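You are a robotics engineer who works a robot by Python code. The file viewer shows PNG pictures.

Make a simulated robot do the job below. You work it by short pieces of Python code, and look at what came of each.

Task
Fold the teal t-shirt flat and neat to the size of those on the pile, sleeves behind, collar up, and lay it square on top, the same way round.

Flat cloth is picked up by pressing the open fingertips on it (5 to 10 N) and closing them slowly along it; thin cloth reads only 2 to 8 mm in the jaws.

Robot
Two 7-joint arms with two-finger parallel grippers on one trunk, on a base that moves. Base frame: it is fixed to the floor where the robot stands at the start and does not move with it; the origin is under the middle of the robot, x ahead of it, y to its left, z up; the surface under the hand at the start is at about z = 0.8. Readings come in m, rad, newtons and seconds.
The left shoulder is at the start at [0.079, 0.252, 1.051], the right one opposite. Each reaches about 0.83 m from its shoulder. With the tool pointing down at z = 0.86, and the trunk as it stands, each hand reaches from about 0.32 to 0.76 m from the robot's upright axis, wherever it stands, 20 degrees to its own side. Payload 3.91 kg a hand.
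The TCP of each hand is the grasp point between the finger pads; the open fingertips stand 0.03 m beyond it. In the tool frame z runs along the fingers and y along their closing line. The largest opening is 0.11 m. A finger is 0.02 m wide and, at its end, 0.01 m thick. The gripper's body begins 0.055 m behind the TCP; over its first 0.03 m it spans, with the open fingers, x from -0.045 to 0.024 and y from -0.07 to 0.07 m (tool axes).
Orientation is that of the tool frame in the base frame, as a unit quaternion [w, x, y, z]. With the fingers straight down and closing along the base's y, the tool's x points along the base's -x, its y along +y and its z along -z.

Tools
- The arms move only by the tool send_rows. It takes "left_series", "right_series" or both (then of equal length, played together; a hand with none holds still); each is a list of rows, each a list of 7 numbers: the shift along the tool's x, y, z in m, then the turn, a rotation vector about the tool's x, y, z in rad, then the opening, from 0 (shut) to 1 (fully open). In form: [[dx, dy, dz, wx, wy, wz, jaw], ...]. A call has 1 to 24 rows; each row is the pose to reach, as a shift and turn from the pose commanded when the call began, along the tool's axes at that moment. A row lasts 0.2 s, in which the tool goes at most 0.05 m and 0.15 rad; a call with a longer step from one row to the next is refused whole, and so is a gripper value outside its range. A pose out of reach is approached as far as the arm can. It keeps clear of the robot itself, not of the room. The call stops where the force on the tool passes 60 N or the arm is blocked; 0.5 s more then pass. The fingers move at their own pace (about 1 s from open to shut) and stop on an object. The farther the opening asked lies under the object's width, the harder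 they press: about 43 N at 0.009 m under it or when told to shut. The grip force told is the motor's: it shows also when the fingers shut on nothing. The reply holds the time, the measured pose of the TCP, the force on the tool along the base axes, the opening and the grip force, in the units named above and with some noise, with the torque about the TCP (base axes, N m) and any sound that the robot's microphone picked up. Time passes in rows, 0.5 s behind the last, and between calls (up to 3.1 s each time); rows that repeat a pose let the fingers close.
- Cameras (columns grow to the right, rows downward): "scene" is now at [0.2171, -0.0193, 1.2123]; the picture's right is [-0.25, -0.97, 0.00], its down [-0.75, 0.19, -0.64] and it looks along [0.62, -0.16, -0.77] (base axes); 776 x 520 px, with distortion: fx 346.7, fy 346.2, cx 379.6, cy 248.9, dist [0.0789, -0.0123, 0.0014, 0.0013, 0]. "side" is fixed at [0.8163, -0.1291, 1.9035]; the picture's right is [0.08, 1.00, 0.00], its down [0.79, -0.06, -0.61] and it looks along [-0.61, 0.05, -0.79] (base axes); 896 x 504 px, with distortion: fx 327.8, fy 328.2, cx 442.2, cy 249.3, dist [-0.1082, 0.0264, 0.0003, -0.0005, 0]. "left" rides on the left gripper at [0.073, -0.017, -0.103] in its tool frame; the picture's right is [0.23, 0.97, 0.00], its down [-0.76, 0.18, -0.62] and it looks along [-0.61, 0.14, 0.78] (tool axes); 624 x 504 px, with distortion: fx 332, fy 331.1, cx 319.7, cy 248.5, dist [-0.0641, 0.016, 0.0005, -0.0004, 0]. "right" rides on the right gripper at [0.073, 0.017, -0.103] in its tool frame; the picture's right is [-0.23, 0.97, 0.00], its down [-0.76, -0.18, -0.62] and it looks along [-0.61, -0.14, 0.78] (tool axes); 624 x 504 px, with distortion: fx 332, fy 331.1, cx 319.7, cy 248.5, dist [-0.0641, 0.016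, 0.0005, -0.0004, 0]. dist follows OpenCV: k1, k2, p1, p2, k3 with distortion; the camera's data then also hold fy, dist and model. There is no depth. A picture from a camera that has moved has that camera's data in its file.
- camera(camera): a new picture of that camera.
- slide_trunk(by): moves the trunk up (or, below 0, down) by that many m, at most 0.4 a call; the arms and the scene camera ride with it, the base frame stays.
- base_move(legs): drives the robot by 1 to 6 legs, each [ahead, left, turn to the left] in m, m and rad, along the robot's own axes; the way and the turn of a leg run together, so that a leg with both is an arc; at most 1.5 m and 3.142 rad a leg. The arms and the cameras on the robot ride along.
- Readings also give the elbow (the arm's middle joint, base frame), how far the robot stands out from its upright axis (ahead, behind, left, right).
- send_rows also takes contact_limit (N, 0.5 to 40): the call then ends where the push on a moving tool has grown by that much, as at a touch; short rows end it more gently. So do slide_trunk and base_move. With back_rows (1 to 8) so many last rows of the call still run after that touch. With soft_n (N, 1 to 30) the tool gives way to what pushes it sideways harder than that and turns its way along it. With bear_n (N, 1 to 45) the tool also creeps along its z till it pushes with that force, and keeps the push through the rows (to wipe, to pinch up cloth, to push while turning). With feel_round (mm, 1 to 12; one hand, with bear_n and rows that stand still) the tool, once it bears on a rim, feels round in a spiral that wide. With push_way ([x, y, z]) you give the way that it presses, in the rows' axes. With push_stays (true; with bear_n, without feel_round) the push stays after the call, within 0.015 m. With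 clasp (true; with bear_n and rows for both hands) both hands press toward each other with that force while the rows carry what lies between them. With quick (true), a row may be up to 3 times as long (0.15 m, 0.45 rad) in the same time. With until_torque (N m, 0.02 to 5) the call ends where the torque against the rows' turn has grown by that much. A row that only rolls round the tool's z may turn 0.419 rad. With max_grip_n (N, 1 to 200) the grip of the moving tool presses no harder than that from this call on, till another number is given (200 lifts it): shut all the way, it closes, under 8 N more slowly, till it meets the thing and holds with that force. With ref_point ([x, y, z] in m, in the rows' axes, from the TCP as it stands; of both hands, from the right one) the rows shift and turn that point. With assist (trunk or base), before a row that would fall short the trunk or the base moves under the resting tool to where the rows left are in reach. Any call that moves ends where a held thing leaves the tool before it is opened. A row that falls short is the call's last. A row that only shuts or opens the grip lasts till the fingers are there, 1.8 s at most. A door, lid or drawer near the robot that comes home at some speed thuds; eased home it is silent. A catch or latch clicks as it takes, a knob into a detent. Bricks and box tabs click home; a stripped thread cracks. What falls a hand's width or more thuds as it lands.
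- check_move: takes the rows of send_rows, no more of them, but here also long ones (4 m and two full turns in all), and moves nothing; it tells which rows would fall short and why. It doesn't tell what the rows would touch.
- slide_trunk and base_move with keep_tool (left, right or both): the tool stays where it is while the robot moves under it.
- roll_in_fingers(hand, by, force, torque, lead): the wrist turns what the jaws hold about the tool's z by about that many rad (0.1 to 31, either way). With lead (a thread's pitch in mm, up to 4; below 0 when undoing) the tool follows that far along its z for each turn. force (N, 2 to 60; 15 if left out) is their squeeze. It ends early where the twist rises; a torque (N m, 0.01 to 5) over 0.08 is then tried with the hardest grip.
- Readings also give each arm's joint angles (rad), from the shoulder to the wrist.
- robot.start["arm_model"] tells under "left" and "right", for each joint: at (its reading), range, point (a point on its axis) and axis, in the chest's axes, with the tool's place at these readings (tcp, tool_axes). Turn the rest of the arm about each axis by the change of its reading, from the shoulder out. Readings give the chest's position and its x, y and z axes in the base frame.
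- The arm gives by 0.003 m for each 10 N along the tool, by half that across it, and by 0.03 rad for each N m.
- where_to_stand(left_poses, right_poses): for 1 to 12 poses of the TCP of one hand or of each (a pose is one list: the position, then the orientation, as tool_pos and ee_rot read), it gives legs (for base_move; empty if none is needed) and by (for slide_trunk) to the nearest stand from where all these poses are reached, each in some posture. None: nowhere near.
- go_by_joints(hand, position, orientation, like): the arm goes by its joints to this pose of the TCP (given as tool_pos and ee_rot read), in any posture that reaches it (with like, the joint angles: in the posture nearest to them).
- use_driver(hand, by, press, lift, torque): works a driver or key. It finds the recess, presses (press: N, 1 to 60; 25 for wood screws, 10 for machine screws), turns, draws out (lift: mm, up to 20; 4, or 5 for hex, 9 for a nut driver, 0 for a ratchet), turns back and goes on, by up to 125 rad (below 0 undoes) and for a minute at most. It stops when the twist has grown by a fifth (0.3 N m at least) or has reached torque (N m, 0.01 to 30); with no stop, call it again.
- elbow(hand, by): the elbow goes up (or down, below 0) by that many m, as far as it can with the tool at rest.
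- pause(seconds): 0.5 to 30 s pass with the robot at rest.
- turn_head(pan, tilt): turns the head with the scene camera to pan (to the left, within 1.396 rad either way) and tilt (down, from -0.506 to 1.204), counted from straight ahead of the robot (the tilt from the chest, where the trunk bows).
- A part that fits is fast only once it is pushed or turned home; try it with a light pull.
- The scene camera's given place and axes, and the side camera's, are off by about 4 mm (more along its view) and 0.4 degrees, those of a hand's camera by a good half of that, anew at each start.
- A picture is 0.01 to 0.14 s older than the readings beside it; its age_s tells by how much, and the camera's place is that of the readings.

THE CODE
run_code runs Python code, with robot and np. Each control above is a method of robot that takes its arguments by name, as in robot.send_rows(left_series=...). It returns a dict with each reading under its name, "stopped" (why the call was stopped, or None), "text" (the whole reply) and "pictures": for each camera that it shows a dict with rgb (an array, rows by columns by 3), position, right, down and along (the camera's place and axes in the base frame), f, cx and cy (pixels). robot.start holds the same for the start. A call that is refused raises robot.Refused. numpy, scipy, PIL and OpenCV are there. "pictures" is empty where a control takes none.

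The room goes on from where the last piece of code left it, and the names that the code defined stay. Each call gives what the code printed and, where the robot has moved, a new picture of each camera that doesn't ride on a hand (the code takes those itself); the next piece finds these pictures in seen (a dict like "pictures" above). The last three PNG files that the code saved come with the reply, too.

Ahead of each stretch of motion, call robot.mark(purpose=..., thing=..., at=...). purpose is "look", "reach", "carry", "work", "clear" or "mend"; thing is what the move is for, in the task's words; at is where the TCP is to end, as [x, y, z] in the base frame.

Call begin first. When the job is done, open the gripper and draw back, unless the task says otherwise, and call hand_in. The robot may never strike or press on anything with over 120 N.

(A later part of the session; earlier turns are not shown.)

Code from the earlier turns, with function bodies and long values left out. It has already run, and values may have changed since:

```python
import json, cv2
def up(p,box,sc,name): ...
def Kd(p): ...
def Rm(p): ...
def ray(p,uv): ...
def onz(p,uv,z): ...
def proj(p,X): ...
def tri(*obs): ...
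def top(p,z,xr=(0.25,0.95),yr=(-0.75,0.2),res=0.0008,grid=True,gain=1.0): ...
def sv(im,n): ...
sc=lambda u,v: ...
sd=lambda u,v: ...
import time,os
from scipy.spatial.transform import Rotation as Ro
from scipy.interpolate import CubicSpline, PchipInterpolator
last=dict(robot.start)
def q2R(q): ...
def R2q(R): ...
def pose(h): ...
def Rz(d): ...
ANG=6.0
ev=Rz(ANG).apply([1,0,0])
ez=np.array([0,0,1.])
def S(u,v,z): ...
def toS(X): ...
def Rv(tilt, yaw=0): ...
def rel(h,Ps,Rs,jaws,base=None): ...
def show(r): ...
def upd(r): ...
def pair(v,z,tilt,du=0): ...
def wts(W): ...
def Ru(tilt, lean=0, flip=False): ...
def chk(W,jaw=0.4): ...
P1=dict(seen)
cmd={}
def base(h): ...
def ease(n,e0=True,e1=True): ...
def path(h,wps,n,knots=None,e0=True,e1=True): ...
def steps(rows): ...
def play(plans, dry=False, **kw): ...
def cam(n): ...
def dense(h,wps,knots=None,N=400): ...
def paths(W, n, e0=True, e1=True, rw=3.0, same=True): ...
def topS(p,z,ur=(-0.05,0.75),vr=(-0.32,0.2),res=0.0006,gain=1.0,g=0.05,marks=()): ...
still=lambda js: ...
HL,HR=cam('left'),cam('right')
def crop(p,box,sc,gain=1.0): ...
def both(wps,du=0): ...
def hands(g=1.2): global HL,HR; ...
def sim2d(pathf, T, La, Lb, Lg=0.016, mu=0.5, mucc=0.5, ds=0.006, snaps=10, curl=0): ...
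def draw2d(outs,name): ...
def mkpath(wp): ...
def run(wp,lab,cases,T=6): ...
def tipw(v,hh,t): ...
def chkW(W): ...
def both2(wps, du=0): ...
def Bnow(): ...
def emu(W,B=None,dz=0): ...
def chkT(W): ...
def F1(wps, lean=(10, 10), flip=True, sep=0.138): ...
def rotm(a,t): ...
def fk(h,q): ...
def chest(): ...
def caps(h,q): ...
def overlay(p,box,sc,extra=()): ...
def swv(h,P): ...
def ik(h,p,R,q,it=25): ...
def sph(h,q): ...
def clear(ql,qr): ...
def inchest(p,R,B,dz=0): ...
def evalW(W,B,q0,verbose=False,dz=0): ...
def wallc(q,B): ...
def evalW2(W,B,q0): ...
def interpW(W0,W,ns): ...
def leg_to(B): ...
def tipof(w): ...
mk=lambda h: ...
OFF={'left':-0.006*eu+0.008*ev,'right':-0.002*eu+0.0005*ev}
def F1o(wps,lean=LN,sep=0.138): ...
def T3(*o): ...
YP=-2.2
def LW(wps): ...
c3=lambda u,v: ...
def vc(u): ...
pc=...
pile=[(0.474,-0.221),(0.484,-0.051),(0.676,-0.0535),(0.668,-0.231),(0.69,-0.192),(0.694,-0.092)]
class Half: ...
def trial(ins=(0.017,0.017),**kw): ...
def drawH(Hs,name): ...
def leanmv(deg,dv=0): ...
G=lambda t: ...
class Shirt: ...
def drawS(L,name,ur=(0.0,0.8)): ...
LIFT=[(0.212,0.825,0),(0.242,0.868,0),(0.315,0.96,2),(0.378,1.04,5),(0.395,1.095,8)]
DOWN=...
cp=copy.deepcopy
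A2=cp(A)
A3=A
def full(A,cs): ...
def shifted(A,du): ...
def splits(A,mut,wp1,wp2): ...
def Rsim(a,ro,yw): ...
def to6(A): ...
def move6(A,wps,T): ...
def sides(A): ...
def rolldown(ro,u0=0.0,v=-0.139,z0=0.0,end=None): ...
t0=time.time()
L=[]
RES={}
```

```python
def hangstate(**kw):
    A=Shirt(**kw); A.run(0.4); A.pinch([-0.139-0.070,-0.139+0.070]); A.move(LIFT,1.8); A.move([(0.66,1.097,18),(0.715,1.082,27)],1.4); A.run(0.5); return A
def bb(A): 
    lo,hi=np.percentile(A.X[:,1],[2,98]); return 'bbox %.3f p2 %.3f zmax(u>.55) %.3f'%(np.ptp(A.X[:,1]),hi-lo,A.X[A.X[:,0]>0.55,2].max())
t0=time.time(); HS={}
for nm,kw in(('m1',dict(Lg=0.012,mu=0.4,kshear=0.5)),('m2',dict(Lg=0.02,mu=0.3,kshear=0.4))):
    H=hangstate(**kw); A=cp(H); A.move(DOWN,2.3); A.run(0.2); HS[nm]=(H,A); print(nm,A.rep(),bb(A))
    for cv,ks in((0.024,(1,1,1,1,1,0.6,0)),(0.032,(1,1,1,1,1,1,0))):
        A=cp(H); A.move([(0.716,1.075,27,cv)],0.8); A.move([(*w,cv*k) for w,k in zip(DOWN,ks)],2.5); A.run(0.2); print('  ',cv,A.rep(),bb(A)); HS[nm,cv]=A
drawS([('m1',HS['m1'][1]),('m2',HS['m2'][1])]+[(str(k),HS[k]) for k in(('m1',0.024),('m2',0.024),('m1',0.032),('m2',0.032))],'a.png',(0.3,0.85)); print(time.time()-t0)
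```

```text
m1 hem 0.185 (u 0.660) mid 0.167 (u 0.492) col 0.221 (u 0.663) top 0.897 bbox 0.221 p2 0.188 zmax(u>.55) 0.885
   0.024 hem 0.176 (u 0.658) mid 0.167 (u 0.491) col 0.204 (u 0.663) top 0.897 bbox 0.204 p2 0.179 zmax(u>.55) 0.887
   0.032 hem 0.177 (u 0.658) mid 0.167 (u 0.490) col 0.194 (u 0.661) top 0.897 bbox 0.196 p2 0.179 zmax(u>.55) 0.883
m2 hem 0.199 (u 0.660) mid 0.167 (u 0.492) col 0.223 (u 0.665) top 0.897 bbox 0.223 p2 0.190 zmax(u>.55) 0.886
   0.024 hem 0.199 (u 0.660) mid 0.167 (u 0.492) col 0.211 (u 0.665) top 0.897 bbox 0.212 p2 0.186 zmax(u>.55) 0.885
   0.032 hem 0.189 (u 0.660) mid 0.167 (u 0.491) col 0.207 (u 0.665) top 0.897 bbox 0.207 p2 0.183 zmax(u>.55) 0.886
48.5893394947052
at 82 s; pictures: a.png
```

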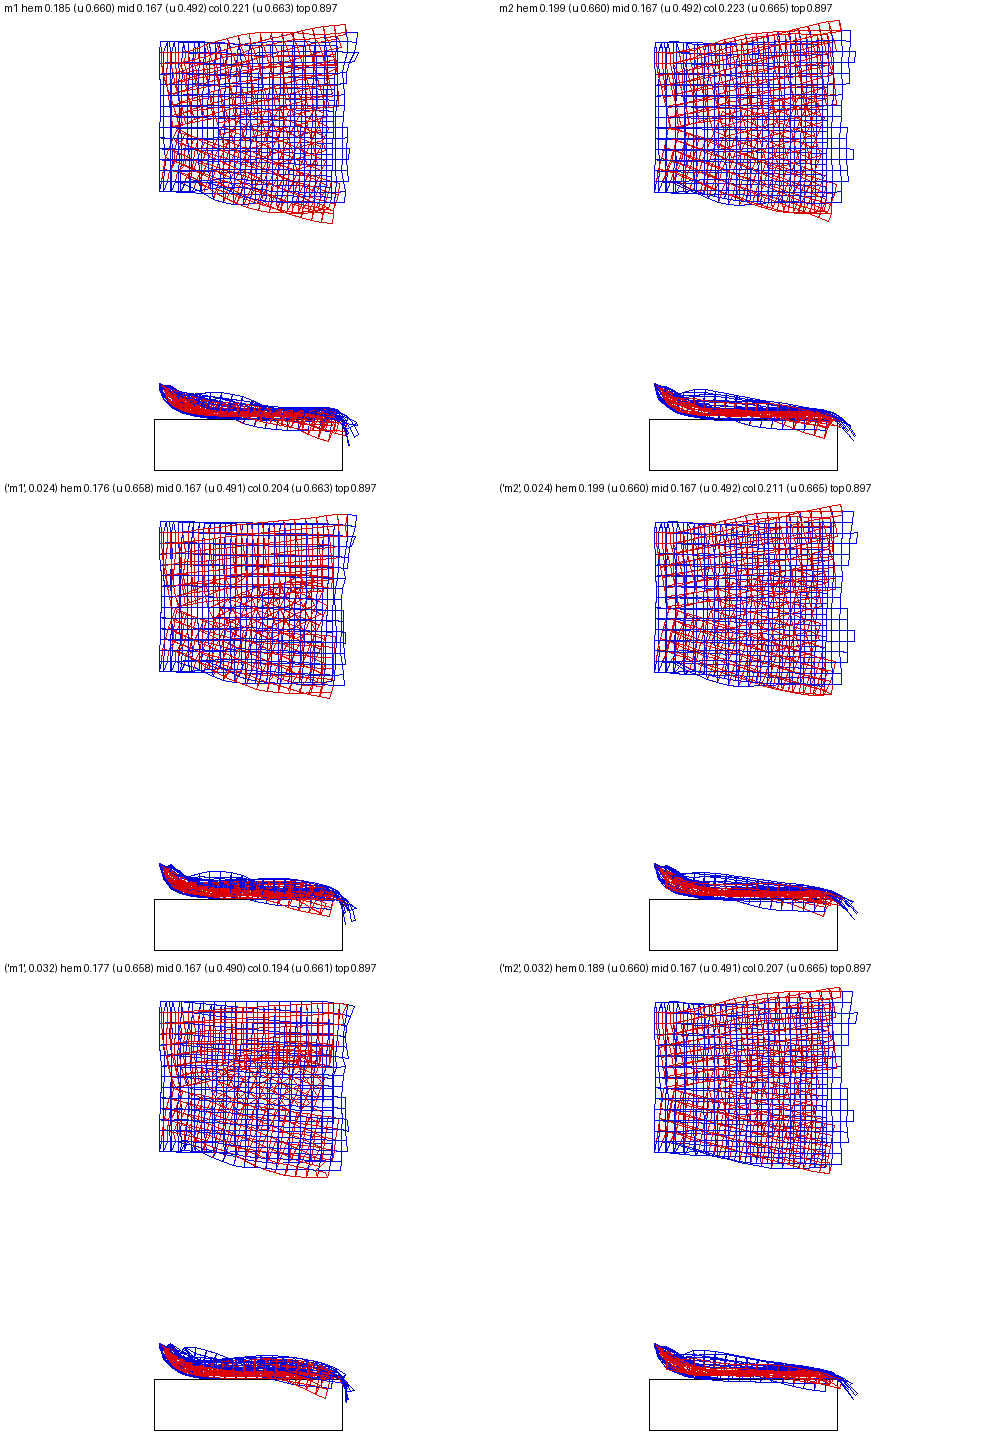

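```python
def pat(A,half=0.065,ur=(0.60,0.68)):
    A=cp(A); A.g=[]; A.run(0.4); n=300
    for i in range(n):
        w=np.interp(i,[0,150,190,n],[0.12,half,half,0.13]); A.run(0.005); X=A.X
        for sg in(-1,1):
            d=sg*(X[:,1]+0.139)-w; k=(d>0)&(X[:,0]>ur[0])&(X[:,0]<ur[1])&(X[:,2]>0.84); X[k,1]-=sg*d[k]; A.V[k,1]=np.where(sg*A.V[k,1]>0,0,A.V[k,1])
    A.run(0.4); return A
t0=time.time(); L=[]; M0={'m0':A3,'m1':HS['m1'][1],'m2':HS['m2'][1]}
for nm in M0:
    A=pat(M0[nm]); print(nm,'before',bb(M0[nm]),'pat',A.rep(),bb(A)); L.append((nm+' pat',A))
    A=cp(M0[nm]); cv=0.036
    A.move([(0.517,0.908,43,cv*.3),(0.555,0.955,38,cv*.7),(0.61,1.0,33,cv)],1.3); A.move([(0.555,0.951,38,cv),(0.517,0.908,43,cv),(0.496,0.878,45,0)],1.6); A.run(0.2); print('   half lift',A.rep(),bb(A)); L.append((nm+' half lift',A))
drawS(L,'a.png',(0.3,0.85)); print(time.time()-t0)
```

```text
m0 before bbox 0.204 p2 0.181 zmax(u>.55) 0.886 pat hem 0.192 (u 0.674) mid 0.170 (u 0.502) col 0.190 (u 0.676) top 0.882 bbox 0.202 p2 0.182 zmax(u>.55) 0.882
   half lift hem 0.192 (u 0.663) mid 0.167 (u 0.491) col 0.198 (u 0.665) top 0.897 bbox 0.198 p2 0.174 zmax(u>.55) 0.894
m1 before bbox 0.221 p2 0.188 zmax(u>.55) 0.885 pat hem 0.176 (u 0.658) mid 0.169 (u 0.493) col 0.198 (u 0.672) top 0.880 bbox 0.200 p2 0.183 zmax(u>.55) 0.880
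   half lift hem 0.186 (u 0.656) mid 0.167 (u 0.490) col 0.212 (u 0.663) top 0.897 bbox 0.212 p2 0.182 zmax(u>.55) 0.885
m2 before bbox 0.223 p2 0.190 zmax(u>.55) 0.886 pat hem 0.191 (u 0.657) mid 0.169 (u 0.480) col 0.205 (u 0.653) top 0.883 bbox 0.205 p2 0.180 zmax(u>.55) 0.883
   half lift hem 0.199 (u 0.656) mid 0.167 (u 0.491) col 0.216 (u 0.664) top 0.897 bbox 0.216 p2 0.188 zmax(u>.55) 0.889
29.082539081573486
at 82 s; pictures: a.png
```

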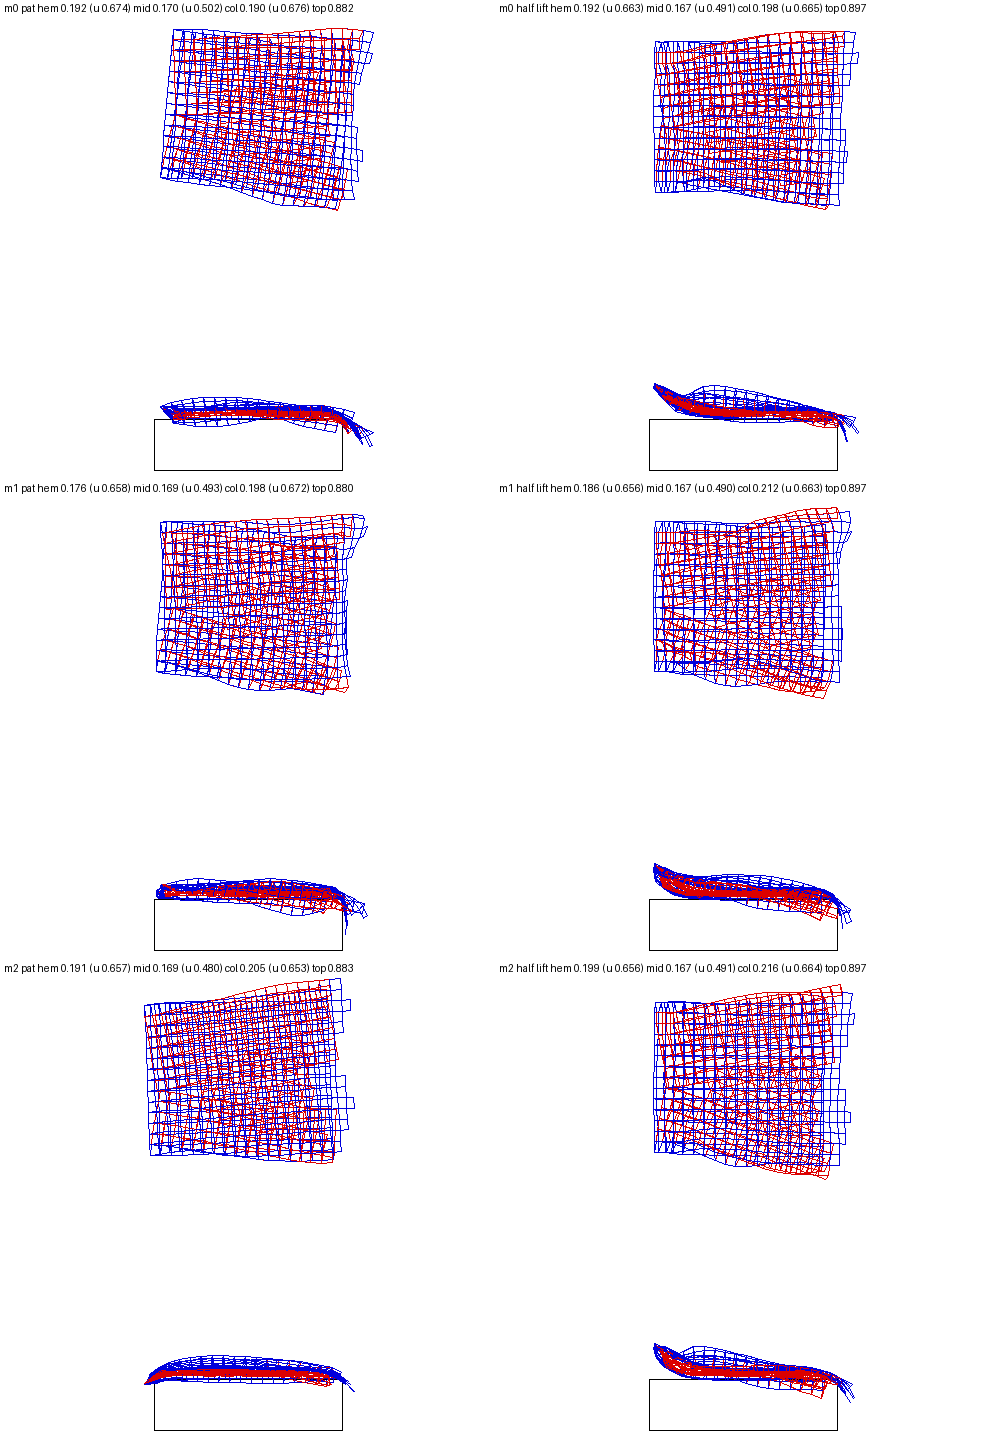

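```python
def moveT(A,wps,T,cv,ln,yw):
    # wps: (u,z,tilt,k) with k the share of the trough
    W=np.array([getattr(A,'hT',[*A.hp[:3],0])]+[list(w) for w in wps],float); d=np.r_[0,np.cumsum(np.linalg.norm(np.diff(W,axis=0)*[1,1,.001,.06],axis=1))]; f=PchipInterpolator(d/d[-1],W)
    cen={sg:np.array([0,A.loc[A.sg==sg,1].mean(),0]) for sg in(-1,1)}
    def mv(t):
        u,z,a,k=f(t*t*(3-2*t)*.5+t*.5); out=np.zeros_like(A.loc); Rt=Ro.from_euler('y',-a,degrees=True)
        for sg in(-1,1):
            i=A.sg==sg; R=Rt*Ro.from_euler('x',-sg*ln*k,degrees=True)*Ro.from_euler('z',-sg*yw*k,degrees=True)
            out[i]=R.apply(A.loc[i]-cen[sg])+cen[sg]+[u,-sg*cv*k,z]
        return out
    A.run(T,mv); A.hT=W[-1]
UP=[(0.53,0.925,42,0),(0.60,1.0,35,0.1),(0.68,1.06,29,0.5),(0.72,1.075,27,1)]
def trough(A,cv,ln,yw,ks):
    A=cp(A); moveT(A,UP,1.5,cv,ln,yw); A.run(0.3); Hh=cp(A); moveT(A,[(*w,k) for w,k in zip(DOWN,ks)],2.3,cv,ln,yw); A.run(0.2); return Hh,A
t0=time.time(); TR={}
for par in((0.030,12,8),(0.040,17,8)):
    for nm in M0:
        Hh,A=trough(M0[nm],*par,(1,1,1,1,1,0.9,0)); TR[par,nm]=(Hh,A); print(par,nm,A.rep(),bb(A))
drawS([(str(k),v[1]) for k,v in TR.items()],'a.png',(0.3,0.85)); print(time.time()-t0)
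```

```text
(0.03, 12, 8) m0 hem 0.190 (u 0.662) mid 0.167 (u 0.491) col 0.197 (u 0.664) top 0.897 bbox 0.197 p2 0.177 zmax(u>.55) 0.886
(0.03, 12, 8) m1 hem 0.180 (u 0.658) mid 0.167 (u 0.491) col 0.186 (u 0.663) top 0.897 bbox 0.199 p2 0.173 zmax(u>.55) 0.885
(0.03, 12, 8) m2 hem 0.191 (u 0.659) mid 0.167 (u 0.491) col 0.212 (u 0.664) top 0.897 bbox 0.212 p2 0.184 zmax(u>.55) 0.890
(0.04, 17, 8) m0 hem 0.186 (u 0.658) mid 0.167 (u 0.489) col 0.166 (u 0.660) top 0.897 bbox 0.188 p2 0.165 zmax(u>.55) 0.893
(0.04, 17, 8) m1 hem 0.174 (u 0.654) mid 0.167 (u 0.489) col 0.172 (u 0.662) top 0.897 bbox 0.207 p2 0.175 zmax(u>.55) 0.889
(0.04, 17, 8) m2 hem 0.191 (u 0.658) mid 0.167 (u 0.491) col 0.212 (u 0.664) top 0.897 bbox 0.212 p2 0.183 zmax(u>.55) 0.887
44.96842575073242
at 82 s; pictures: a.png
```

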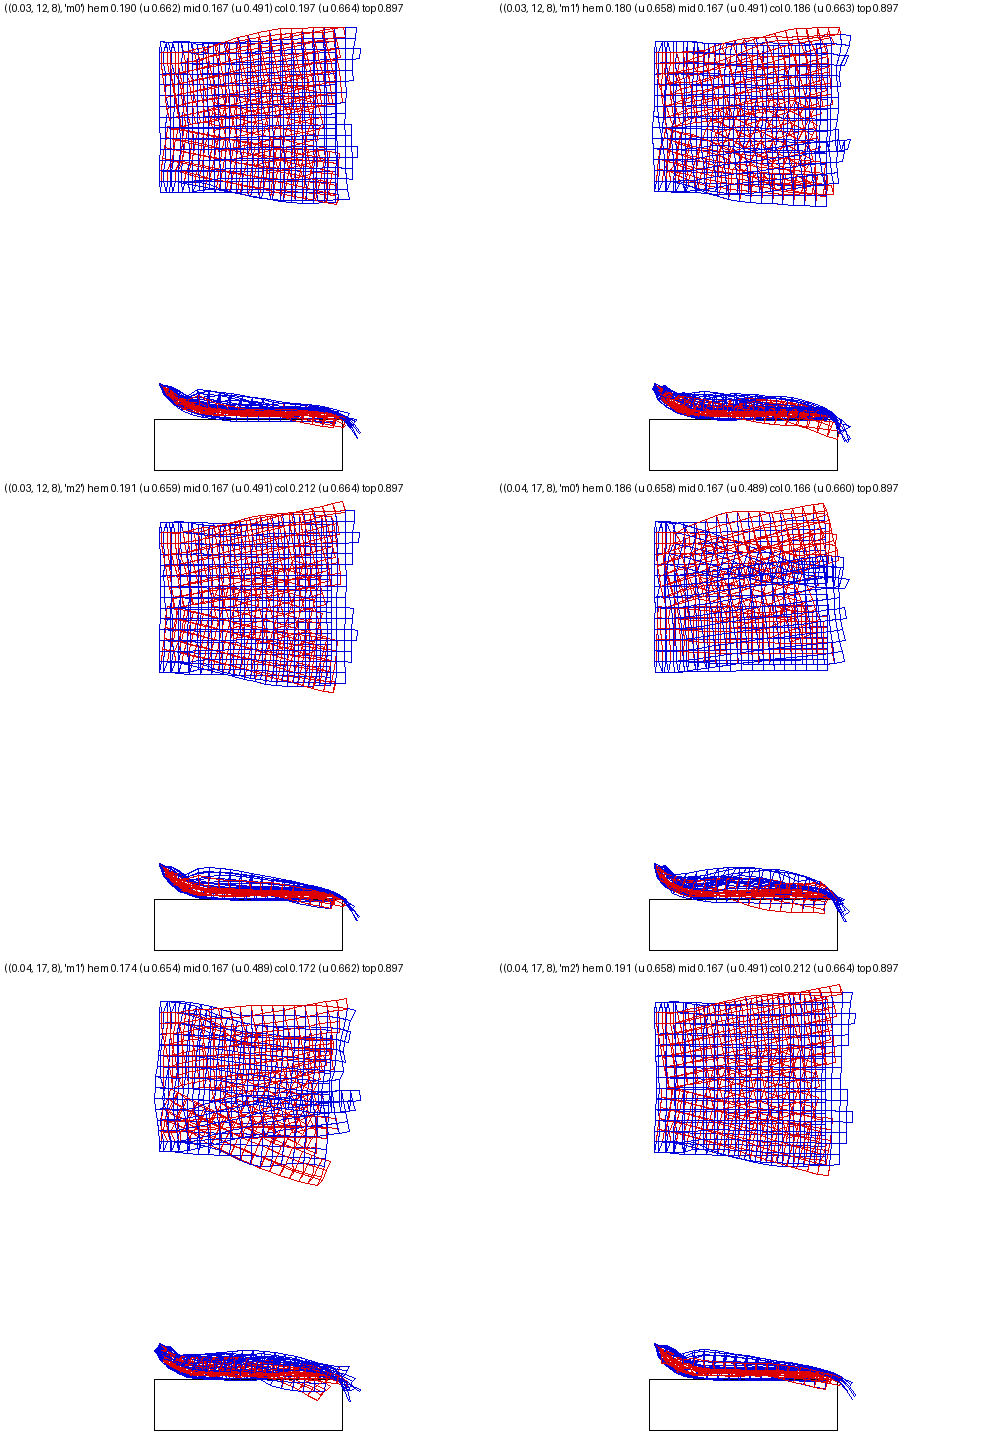

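```python
def mrect(A):
    r=cv2.minAreaRect((A.X[:,:2]*1000).astype(np.float32)); return 'rect %.3f x %.3f'%tuple(sorted(np.array(r[1])/1000))
t0=time.time(); L=[]
for half,ur in((0.05,(0.60,0.68)),(0.06,(0.635,0.665))):
    for nm in M0:
        A=pat(M0[nm],half,ur); print(half,ur,nm,mrect(M0[nm]),'->',A.rep(),mrect(A)); L.append(('%s %.2f'%(nm,half),A))
for nm in M0:
    B=TR[(0.030,12,8),nm][1]; A=pat(B,0.06); print('trough+pat',nm,mrect(B),'->',A.rep(),mrect(A))
drawS(L,'a.png',(0.3,0.85)); print(time.time()-t0)
```

```text
0.05 (0.6, 0.68) m0 rect 0.205 x 0.228 -> hem 0.168 (u 0.675) mid 0.170 (u 0.501) col 0.182 (u 0.675) top 0.890 rect 0.188 x 0.235
0.05 (0.6, 0.68) m1 rect 0.220 x 0.221 -> hem 0.158 (u 0.658) mid 0.170 (u 0.489) col 0.178 (u 0.665) top 0.887 rect 0.178 x 0.234
0.05 (0.6, 0.68) m2 rect 0.223 x 0.224 -> hem 0.184 (u 0.652) mid 0.168 (u 0.476) col 0.201 (u 0.644) top 0.883 rect 0.207 x 0.230
0.06 (0.635, 0.665) m0 rect 0.205 x 0.228 -> hem 0.148 (u 0.674) mid 0.170 (u 0.499) col 0.164 (u 0.673) top 0.897 rect 0.180 x 0.237
0.06 (0.635, 0.665) m1 rect 0.220 x 0.221 -> hem 0.167 (u 0.660) mid 0.171 (u 0.490) col 0.168 (u 0.665) top 0.888 rect 0.192 x 0.225
0.06 (0.635, 0.665) m2 rect 0.223 x 0.224 -> hem 0.201 (u 0.657) mid 0.169 (u 0.482) col 0.205 (u 0.656) top 0.884 rect 0.210 x 0.233
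trough+pat m0 rect 0.198 x 0.223 -> hem 0.179 (u 0.664) mid 0.168 (u 0.486) col 0.186 (u 0.662) top 0.881 rect 0.184 x 0.238
trough+pat m1 rect 0.199 x 0.221 -> hem 0.158 (u 0.657) mid 0.168 (u 0.484) col 0.175 (u 0.658) top 0.886 rect 0.179 x 0.231
trough+pat m2 rect 0.212 x 0.222 -> hem 0.180 (u 0.656) mid 0.168 (u 0.478) col 0.191 (u 0.652) top 0.882 rect 0.191 x 0.231
38.48641395568848
at 82 s; pictures: a.png
```

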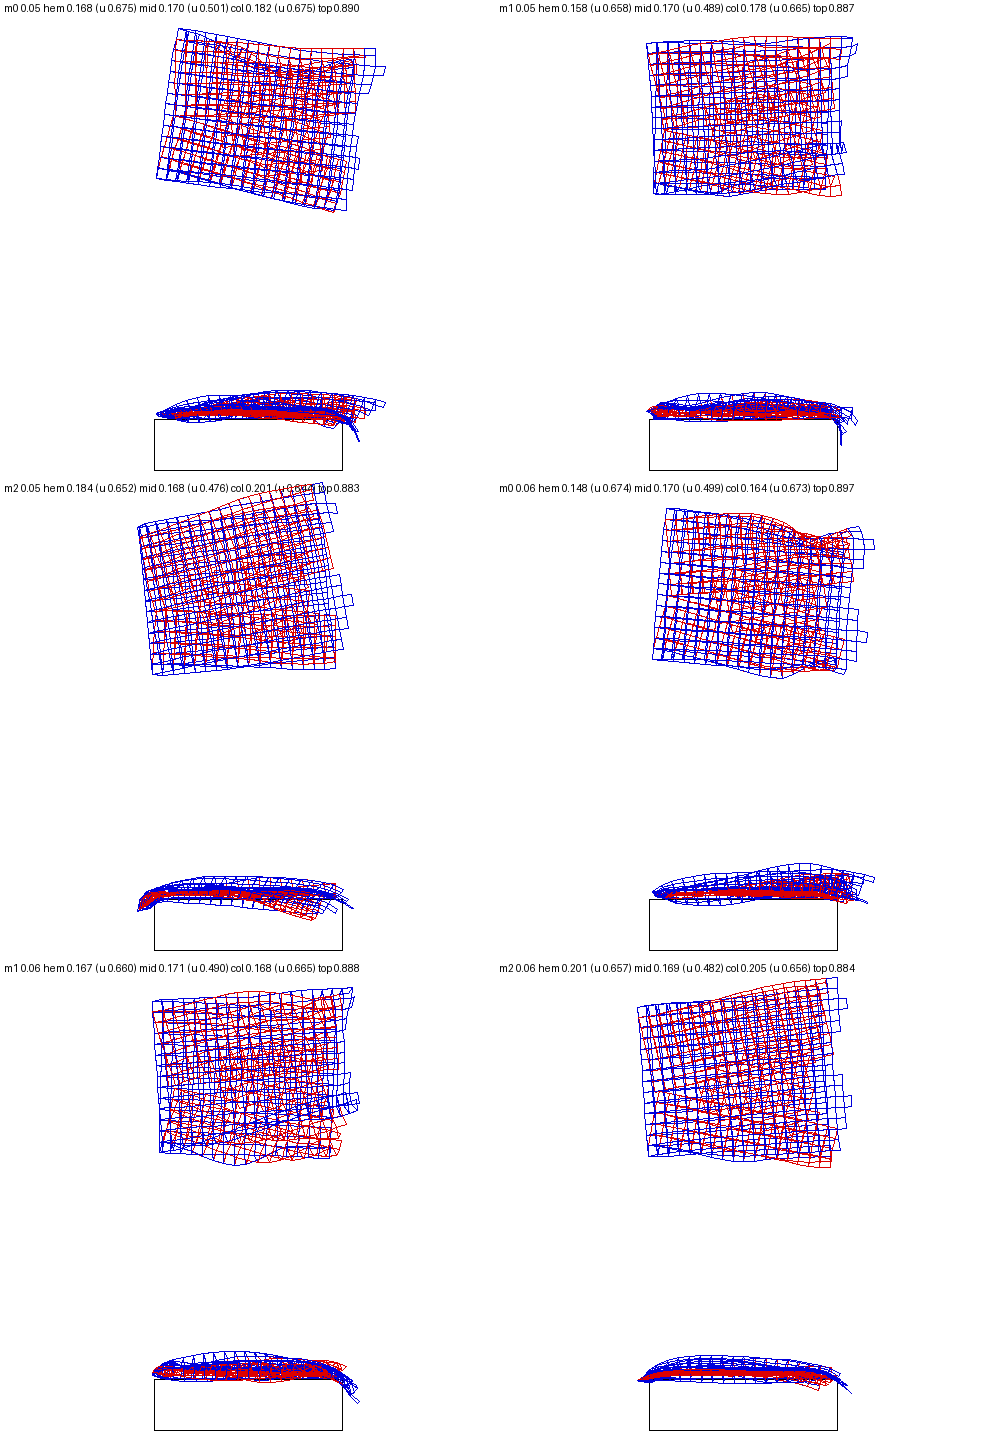

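```python
pp=paths(LW([(0.490,0.877,45)]),3)
Wc=LW([(0.486,0.880,45),(0.455,0.896,43),(0.44,0.94,30)])
save=dict(cmd)
for h in pp: cmd[h]=(pp[h][0][-1],pp[h][1][-1])
p2=paths(Wc,10); cmd.update(save)
pl={}
for h in pp:
    e=pp[h][0][-1]; Ps=pp[h][0]+[e+ez*0.001,e+ez*0.002]+[p+ez*0.002*max(0,1-i/3) for i,p in enumerate(p2[h][0])]; Rs=pp[h][1]+[pp[h][1][-1]]*2+p2[h][1]
    pl[h]=(Ps,Rs,np.r_[0,0,0,0.14,0.22,np.interp(np.arange(10),[0,5,9],[0.22,0.22,0.41])])
robot.mark(purpose="clear",thing="teal t-shirt",at=[float(x) for x in pl['right'][0][-1]])
r=play(pl)
if r:
    hands(1.4); ps=cam('side'); pc=cam('scene'); sv(topS(ps,0.875,(0.43,0.77),(-0.28,0.03),0.0005,1.6,0.02,pile),'b.png')
```

```text
{'left_series': (np.float64(0.0162), np.float64(0.045)), 'right_series': (np.float64(0.0162), np.float64(0.045))}
right hand would fall short: row 7, 8, 9, 10 (row 7: the arm would meet the robot's body; short by 0.008 m and 0.0 rad; another posture of the arm reaches the last pose; with assist the robot looks for a place from which the rows are in reach)
at 82 s; pictures: scene, side
```

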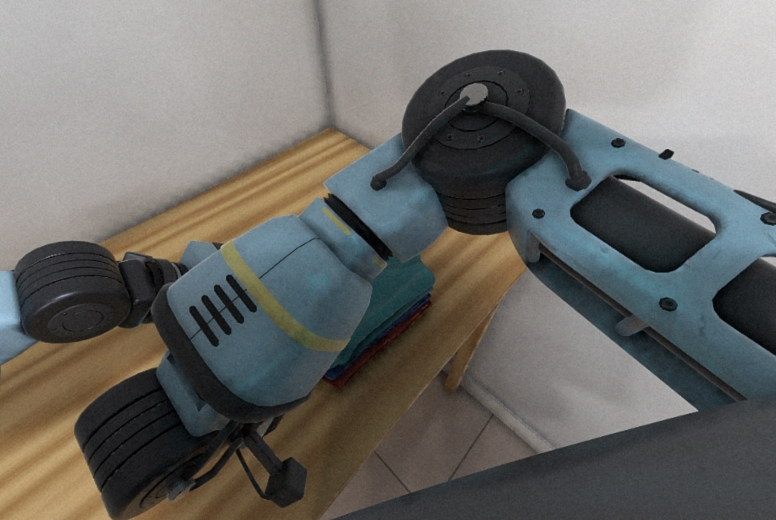

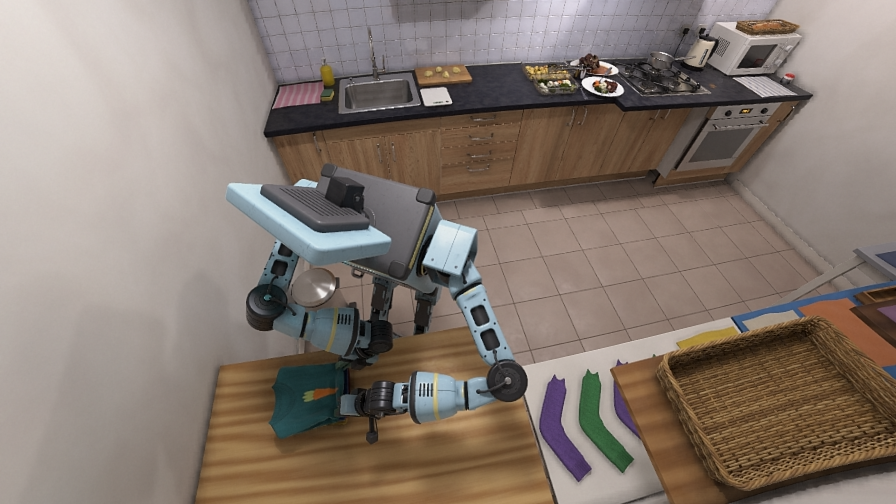

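```python
pp=paths(LW([(0.490,0.877,43)]),3)
Wc=LW([(0.485,0.880,41),(0.459,0.897,31),(0.455,0.94,15)])
save=dict(cmd)
for h in pp: cmd[h]=(pp[h][0][-1],pp[h][1][-1])
p2=paths(Wc,10); cmd.update(save)
pl={}
for h in pp:
    e=pp[h][0][-1]; Ps=pp[h][0]+[e+ez*0.001,e+ez*0.002]+[p+ez*0.002*max(0,1-i/3) for i,p in enumerate(p2[h][0])]; Rs=pp[h][1]+[pp[h][1][-1]]*2+p2[h][1]
    pl[h]=(Ps,Rs,np.r_[0,0,0,0.14,0.22,np.interp(np.arange(10),[0,5,9],[0.22,0.22,0.41])])
robot.mark(purpose="clear",thing="teal t-shirt",at=[float(x) for x in pl['right'][0][-1]])
r=play(pl)
if r:
    hands(1.4); ps=cam('side'); pc=cam('scene'); sv(topS(ps,0.875,(0.43,0.77),(-0.28,0.03),0.0005,1.6,0.02,pile),'b.png')
```

```text
{'left_series': (np.float64(0.0118), np.float64(0.067)), 'right_series': (np.float64(0.0118), np.float64(0.067))}
stopped: None
left [0.6096, -0.3627, 0.9694] [0.133, 0.99, 0.03, -0.023] F [0.1, 0.1, -0.3] open 0.0447 grip 0.2 q [2.018, 0.702, -1.566, 1.941, 1.578, -1.306, -1.388] elb [0.624, -0.0039, 1.1508]
right [0.4607, -0.377, 0.9694] [0.041, -0.036, 0.99, -0.128] F [0.2, 0.4, -0.3] open 0.0455 grip 0.1 q [2.178, 0.002, -1.689, 1.937, -1.576, 1.648, -1.745] elb [0.382, -0.6281, 1.2]
at 95 s; pictures: scene, side, a.png, b.png
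```

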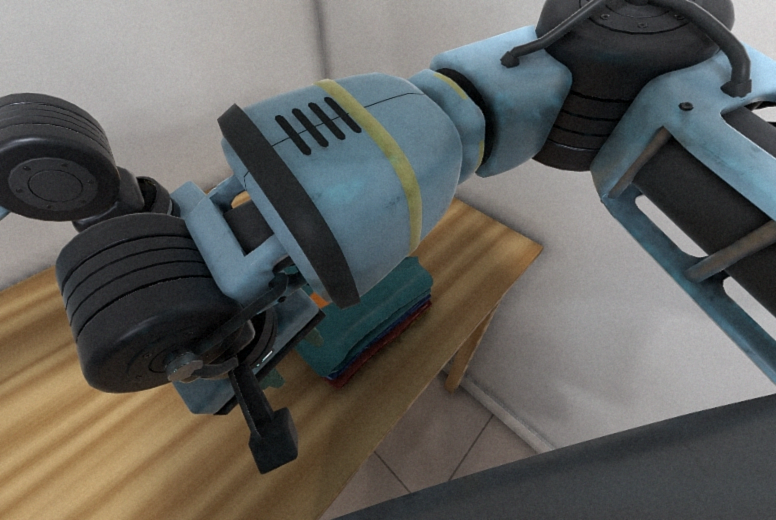

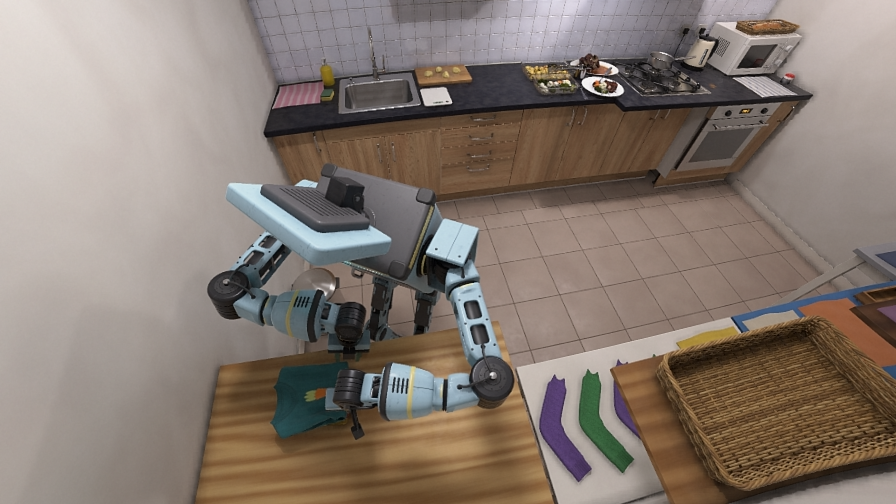

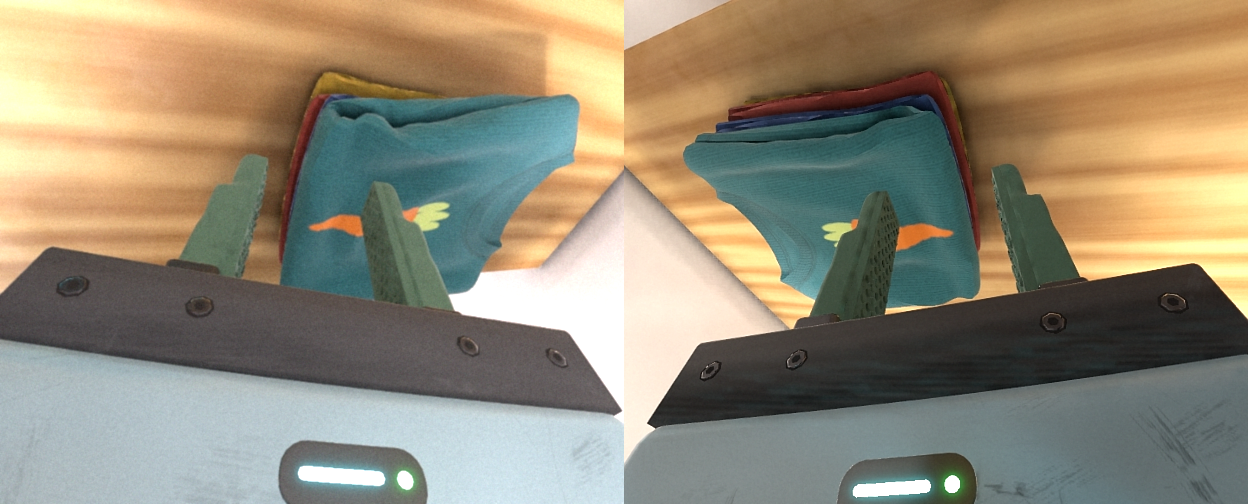

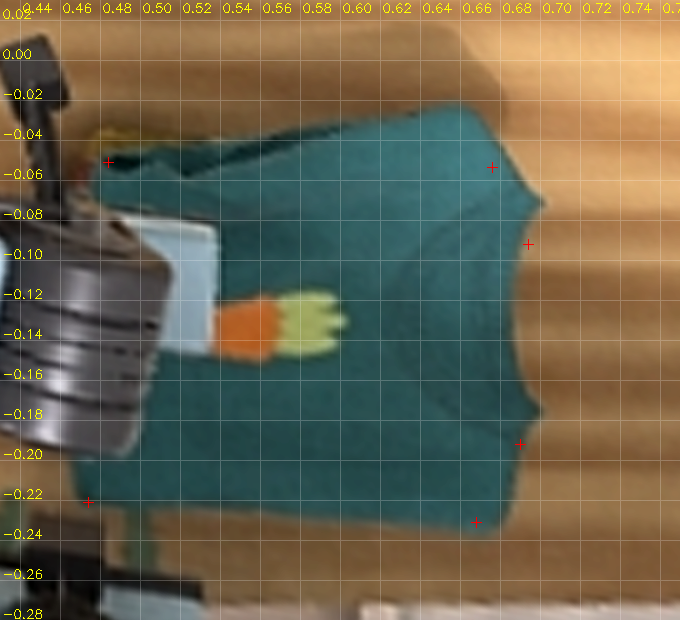

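```python
def PW(wps):
    # wps: (v far finger centre, z far, lean far, v near finger centre, z near, lean near)
    W={'left':[],'right':[]}
    for vf,zf,lf,vn,zn,ln in wps:
        R=Rz(YP)*Ru(0,-lf,True); W['left'].append((S(0.622,vf,zf)+OFF['left']-R.apply([0,0,0.03]),R))
        R=Rz(YP)*Ru(0,ln,False); W['right'].append((S(0.630,vn,zn)+OFF['right']-R.apply([0,0,0.03]),R))
    return W
Bc=(*toS(Bnow()[0])[:2],Bnow()[1]-ANG); qn=lambda:{h:np.array(last[h+'_joint angles']) for h in('left','right')}
Wa=PW([(0.0,0.915,-10,-0.256,0.915,2),(0.0,0.852,-10,-0.256,0.861,2)])
Wb=PW([(-0.035,0.862,-8,-0.243,0.862,2),(-0.066,0.863,-6,-0.232,0.863,2)])
m=evalW({h:Wa[h]+Wb[h] for h in Wa},Bc,qn(),True); print(evalW2({h:Wa[h]+Wb[h] for h in Wa},Bc,qn())[0])
print(chkT(interpW({h:base(h) for h in Wa},{h:Wa[h]+Wb[h] for h in Wa},[8,4,4,4])))
pp=paths(Wa,15)
robot.mark(purpose="mend",thing="teal t-shirt",at=[float(x) for x in Wb['left'][-1][0]])
r=play({h:(*pp[h],0.41) for h in pp})
if r: hands(1.4)
```

```text
[0.    0.114 0.109 0.349 0.994] [ 2.04  0.01 -1.7   0.99  1.49 -1.47 -1.62] [ 2.09  0.72 -1.71  2.16 -1.6   1.44 -2.22]
[0.    0.114 0.115 0.373 0.95 ] [ 1.94 -0.01 -1.74  0.95  1.43 -1.38 -1.62] [ 1.99  0.7  -1.78  2.14 -1.73  1.37 -2.21]
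[0.    0.074 0.115 0.403 1.065] [ 1.96  0.   -1.73  1.06  1.46 -1.41 -1.53] [ 1.99  0.67 -1.77  2.09 -1.72  1.37 -2.23]
[0.    0.041 0.115 0.403 1.141] [ 1.96  0.   -1.71  1.14  1.47 -1.43 -1.46] [ 2.    0.65 -1.77  2.05 -1.71  1.37 -2.24]
[0.00028682 0.04068423 0.10865333 0.34852277 0.95031329 0.03903589]
every row is in reach
{'left_series': (np.float64(0.0218), np.float64(0.04)), 'right_series': (np.float64(0.0224), np.float64(0.031))}
stopped: None
left [0.6844, -0.5274, 0.8814] [-0.004, 0.996, 0.032, 0.086] F [0.1, 0.1, 0.0] open 0.0447 grip 0.1 q [1.937, -0.026, -1.735, 0.93, 1.429, -1.384, -1.632] elb [0.574, -0.2361, 1.1211]
right [0.4268, -0.5667, 0.8913] [0.019, -0.034, 0.999, 0.0] F [0.3, 0.0, -0.2] open 0.0455 grip 0.1 q [1.977, 0.714, -1.763, 2.149, -1.745, 1.384, -2.21] elb [0.23, -0.804, 1.1359]
at 98 s; pictures: scene, side, a.png
```

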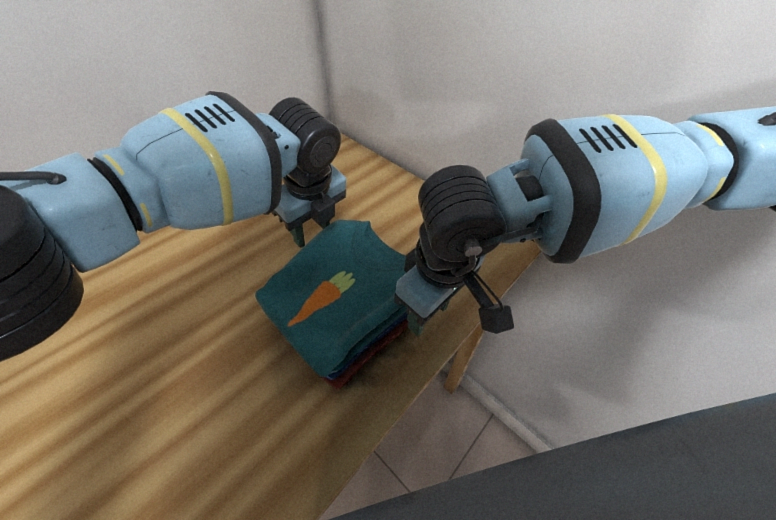

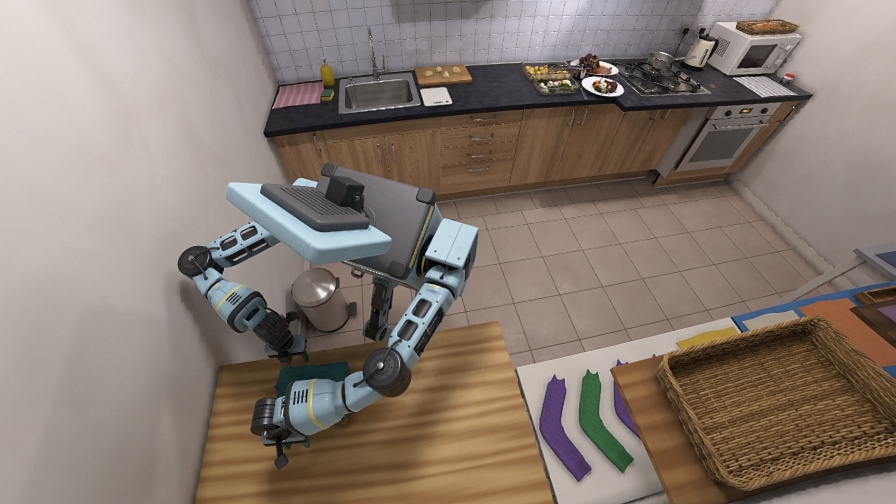

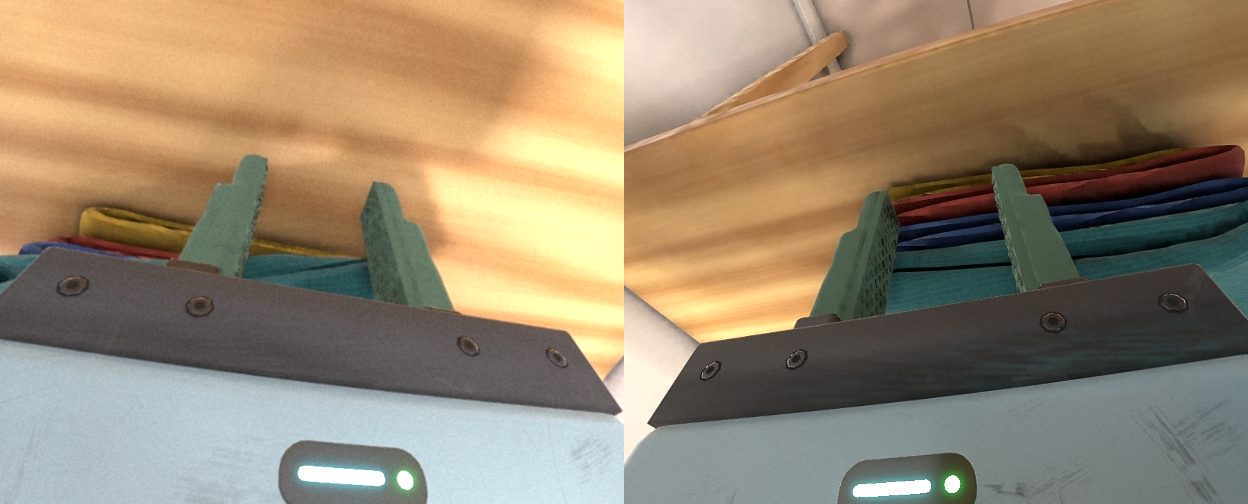

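```python
def onv(p,uv,v):
    o,d=ray(p,uv); return toS(o+d*((v-toS(o)[1])/(d@ev))).round(4)
print('near: blue top',onv(HR,(960-624,245),-0.227),'gap between halves',onv(HR,(960-624,267),-0.229),'blue bottom',onv(HR,(960-624,217),-0.227))
print('far: hem tube',onv(HL,(310,257),-0.030+0.012),onv(HL,(310,272),-0.030+0.012))
pp=paths(Wb,11)
r=play({h:(*pp[h],0.41) for h in pp},contact_limit=5)
if r:
    hands(1.4); pc=cam('scene'); sv(crop(pc,(230,170,470,410),4,1.7),'b.png')
```

```text
near: blue top [ 0.6269 -0.227   0.8645] gap between halves [ 0.6273 -0.229   0.8823] blue bottom [ 0.6259 -0.227   0.8407]
far: hem tube [ 0.6156 -0.018   0.861 ] [ 0.6155 -0.018   0.874 ]
{'left_series': (np.float64(0.0079), np.float64(0.009)), 'right_series': (np.float64(0.0029), np.float64(0.0))}
stopped: stopped in row 8 (left hand): the force on the tool changed by as much as was asked; the commanded pose now lies on the row's line, as far along as the tool got
left [0.644, -0.5315, 0.8929] [-0.001, 0.997, 0.034, 0.067] F [0.0, 0.1, -0.2] open 0.0447 grip 0.0 q [1.965, -0.007, -1.728, 1.075, 1.464, -1.414, -1.515] elb [0.578, -0.2308, 1.129]
right [0.4409, -0.5648, 0.8924] [0.02, -0.034, 0.999, 0.0] F [0.3, 0.5, 0.2] open 0.0455 grip 0.2 q [1.977, 0.684, -1.751, 2.1, -1.731, 1.388, -2.229] elb [0.2388, -0.7988, 1.135]
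at 101 s; pictures: scene, side, a.png, b.png
```

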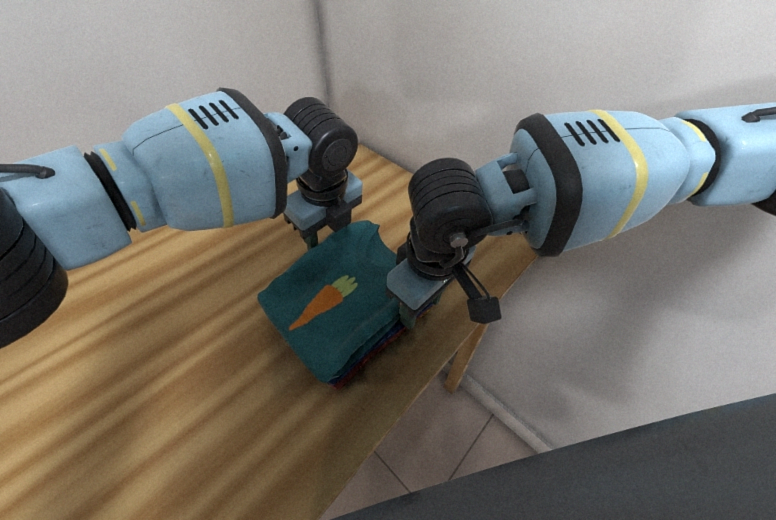

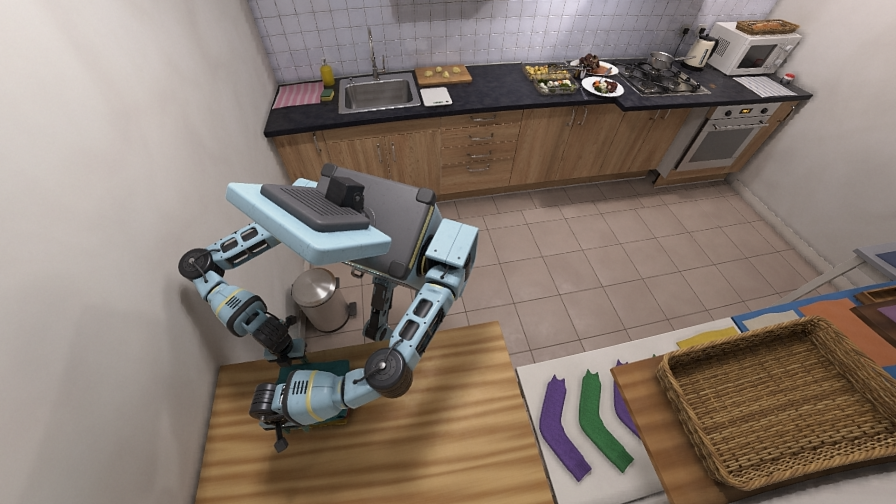

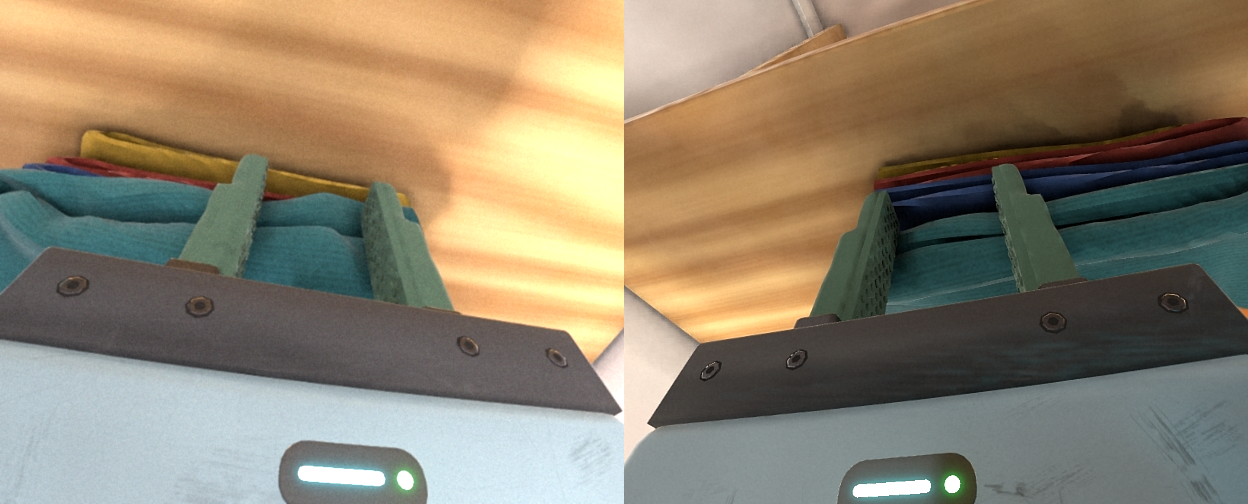

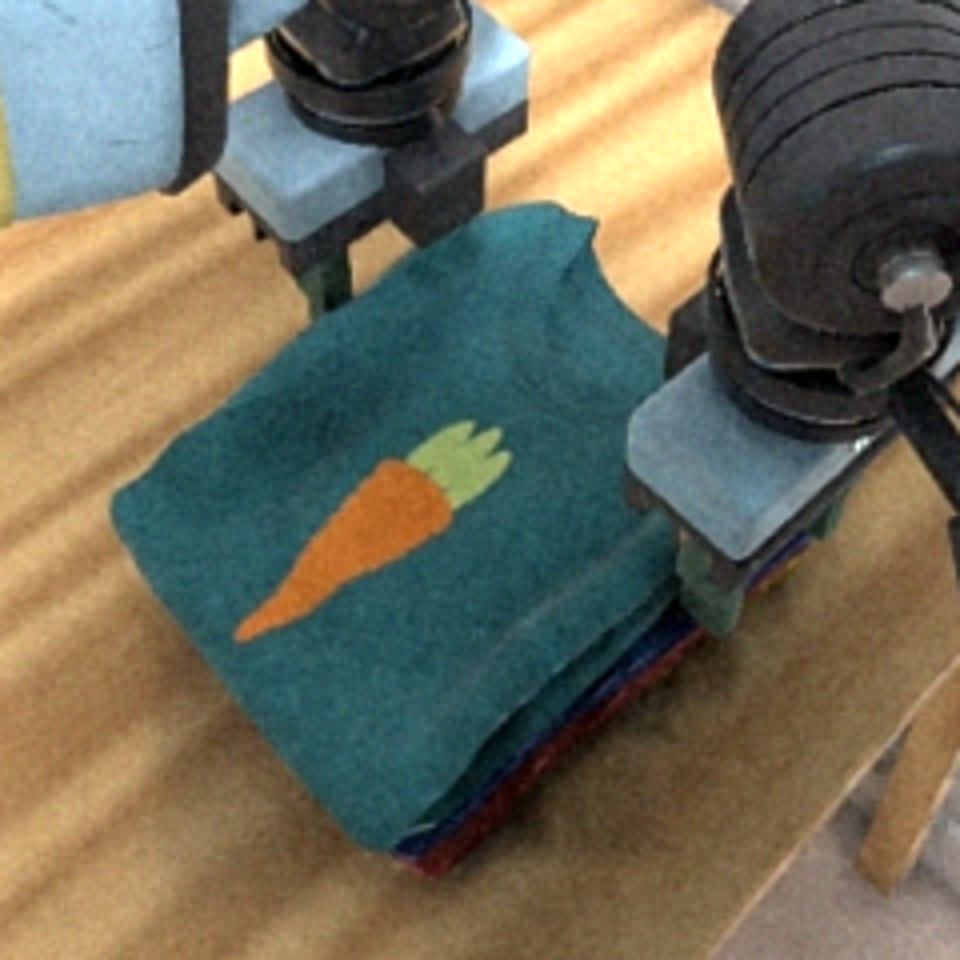

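```python
print(r['text'][:200])
for h in('left','right'): print(h,toS(tipof(pose(h))-OFF[h]).round(4))
sv(np.vstack([crop(HL,(0,110,460,290),3,1.7),crop(HR,(164,110,624,290),3,1.8)]),'a.png')
sv(np.hstack([topS(p,0.825,(0.44,0.72),(-0.27,-0.17),0.0004,2.0,0.02) for p in(P1['scene'],pc)]),'b.png')
sv(topS(pc,0.89,(0.43,0.77),(-0.28,0.03),0.0005,1.8,0.02,pile),'c.png')
```

```text
time_s: 100.8
left_tool_pos: [0.644, -0.5315, 0.8929]
left_ee_rot: [-0.001, 0.997, 0.034, 0.067]
left_ft_force: [0.0, 0.1, -0.2]
left_wrist_torque: [-0.02, 0.0, 0.0]
left_opening: 0.0447
left_finger_f
left [ 0.6218 -0.0407  0.8632]
right [ 0.6295 -0.2415  0.8624]
at 101 s; pictures: a.png, b.png, c.png
```

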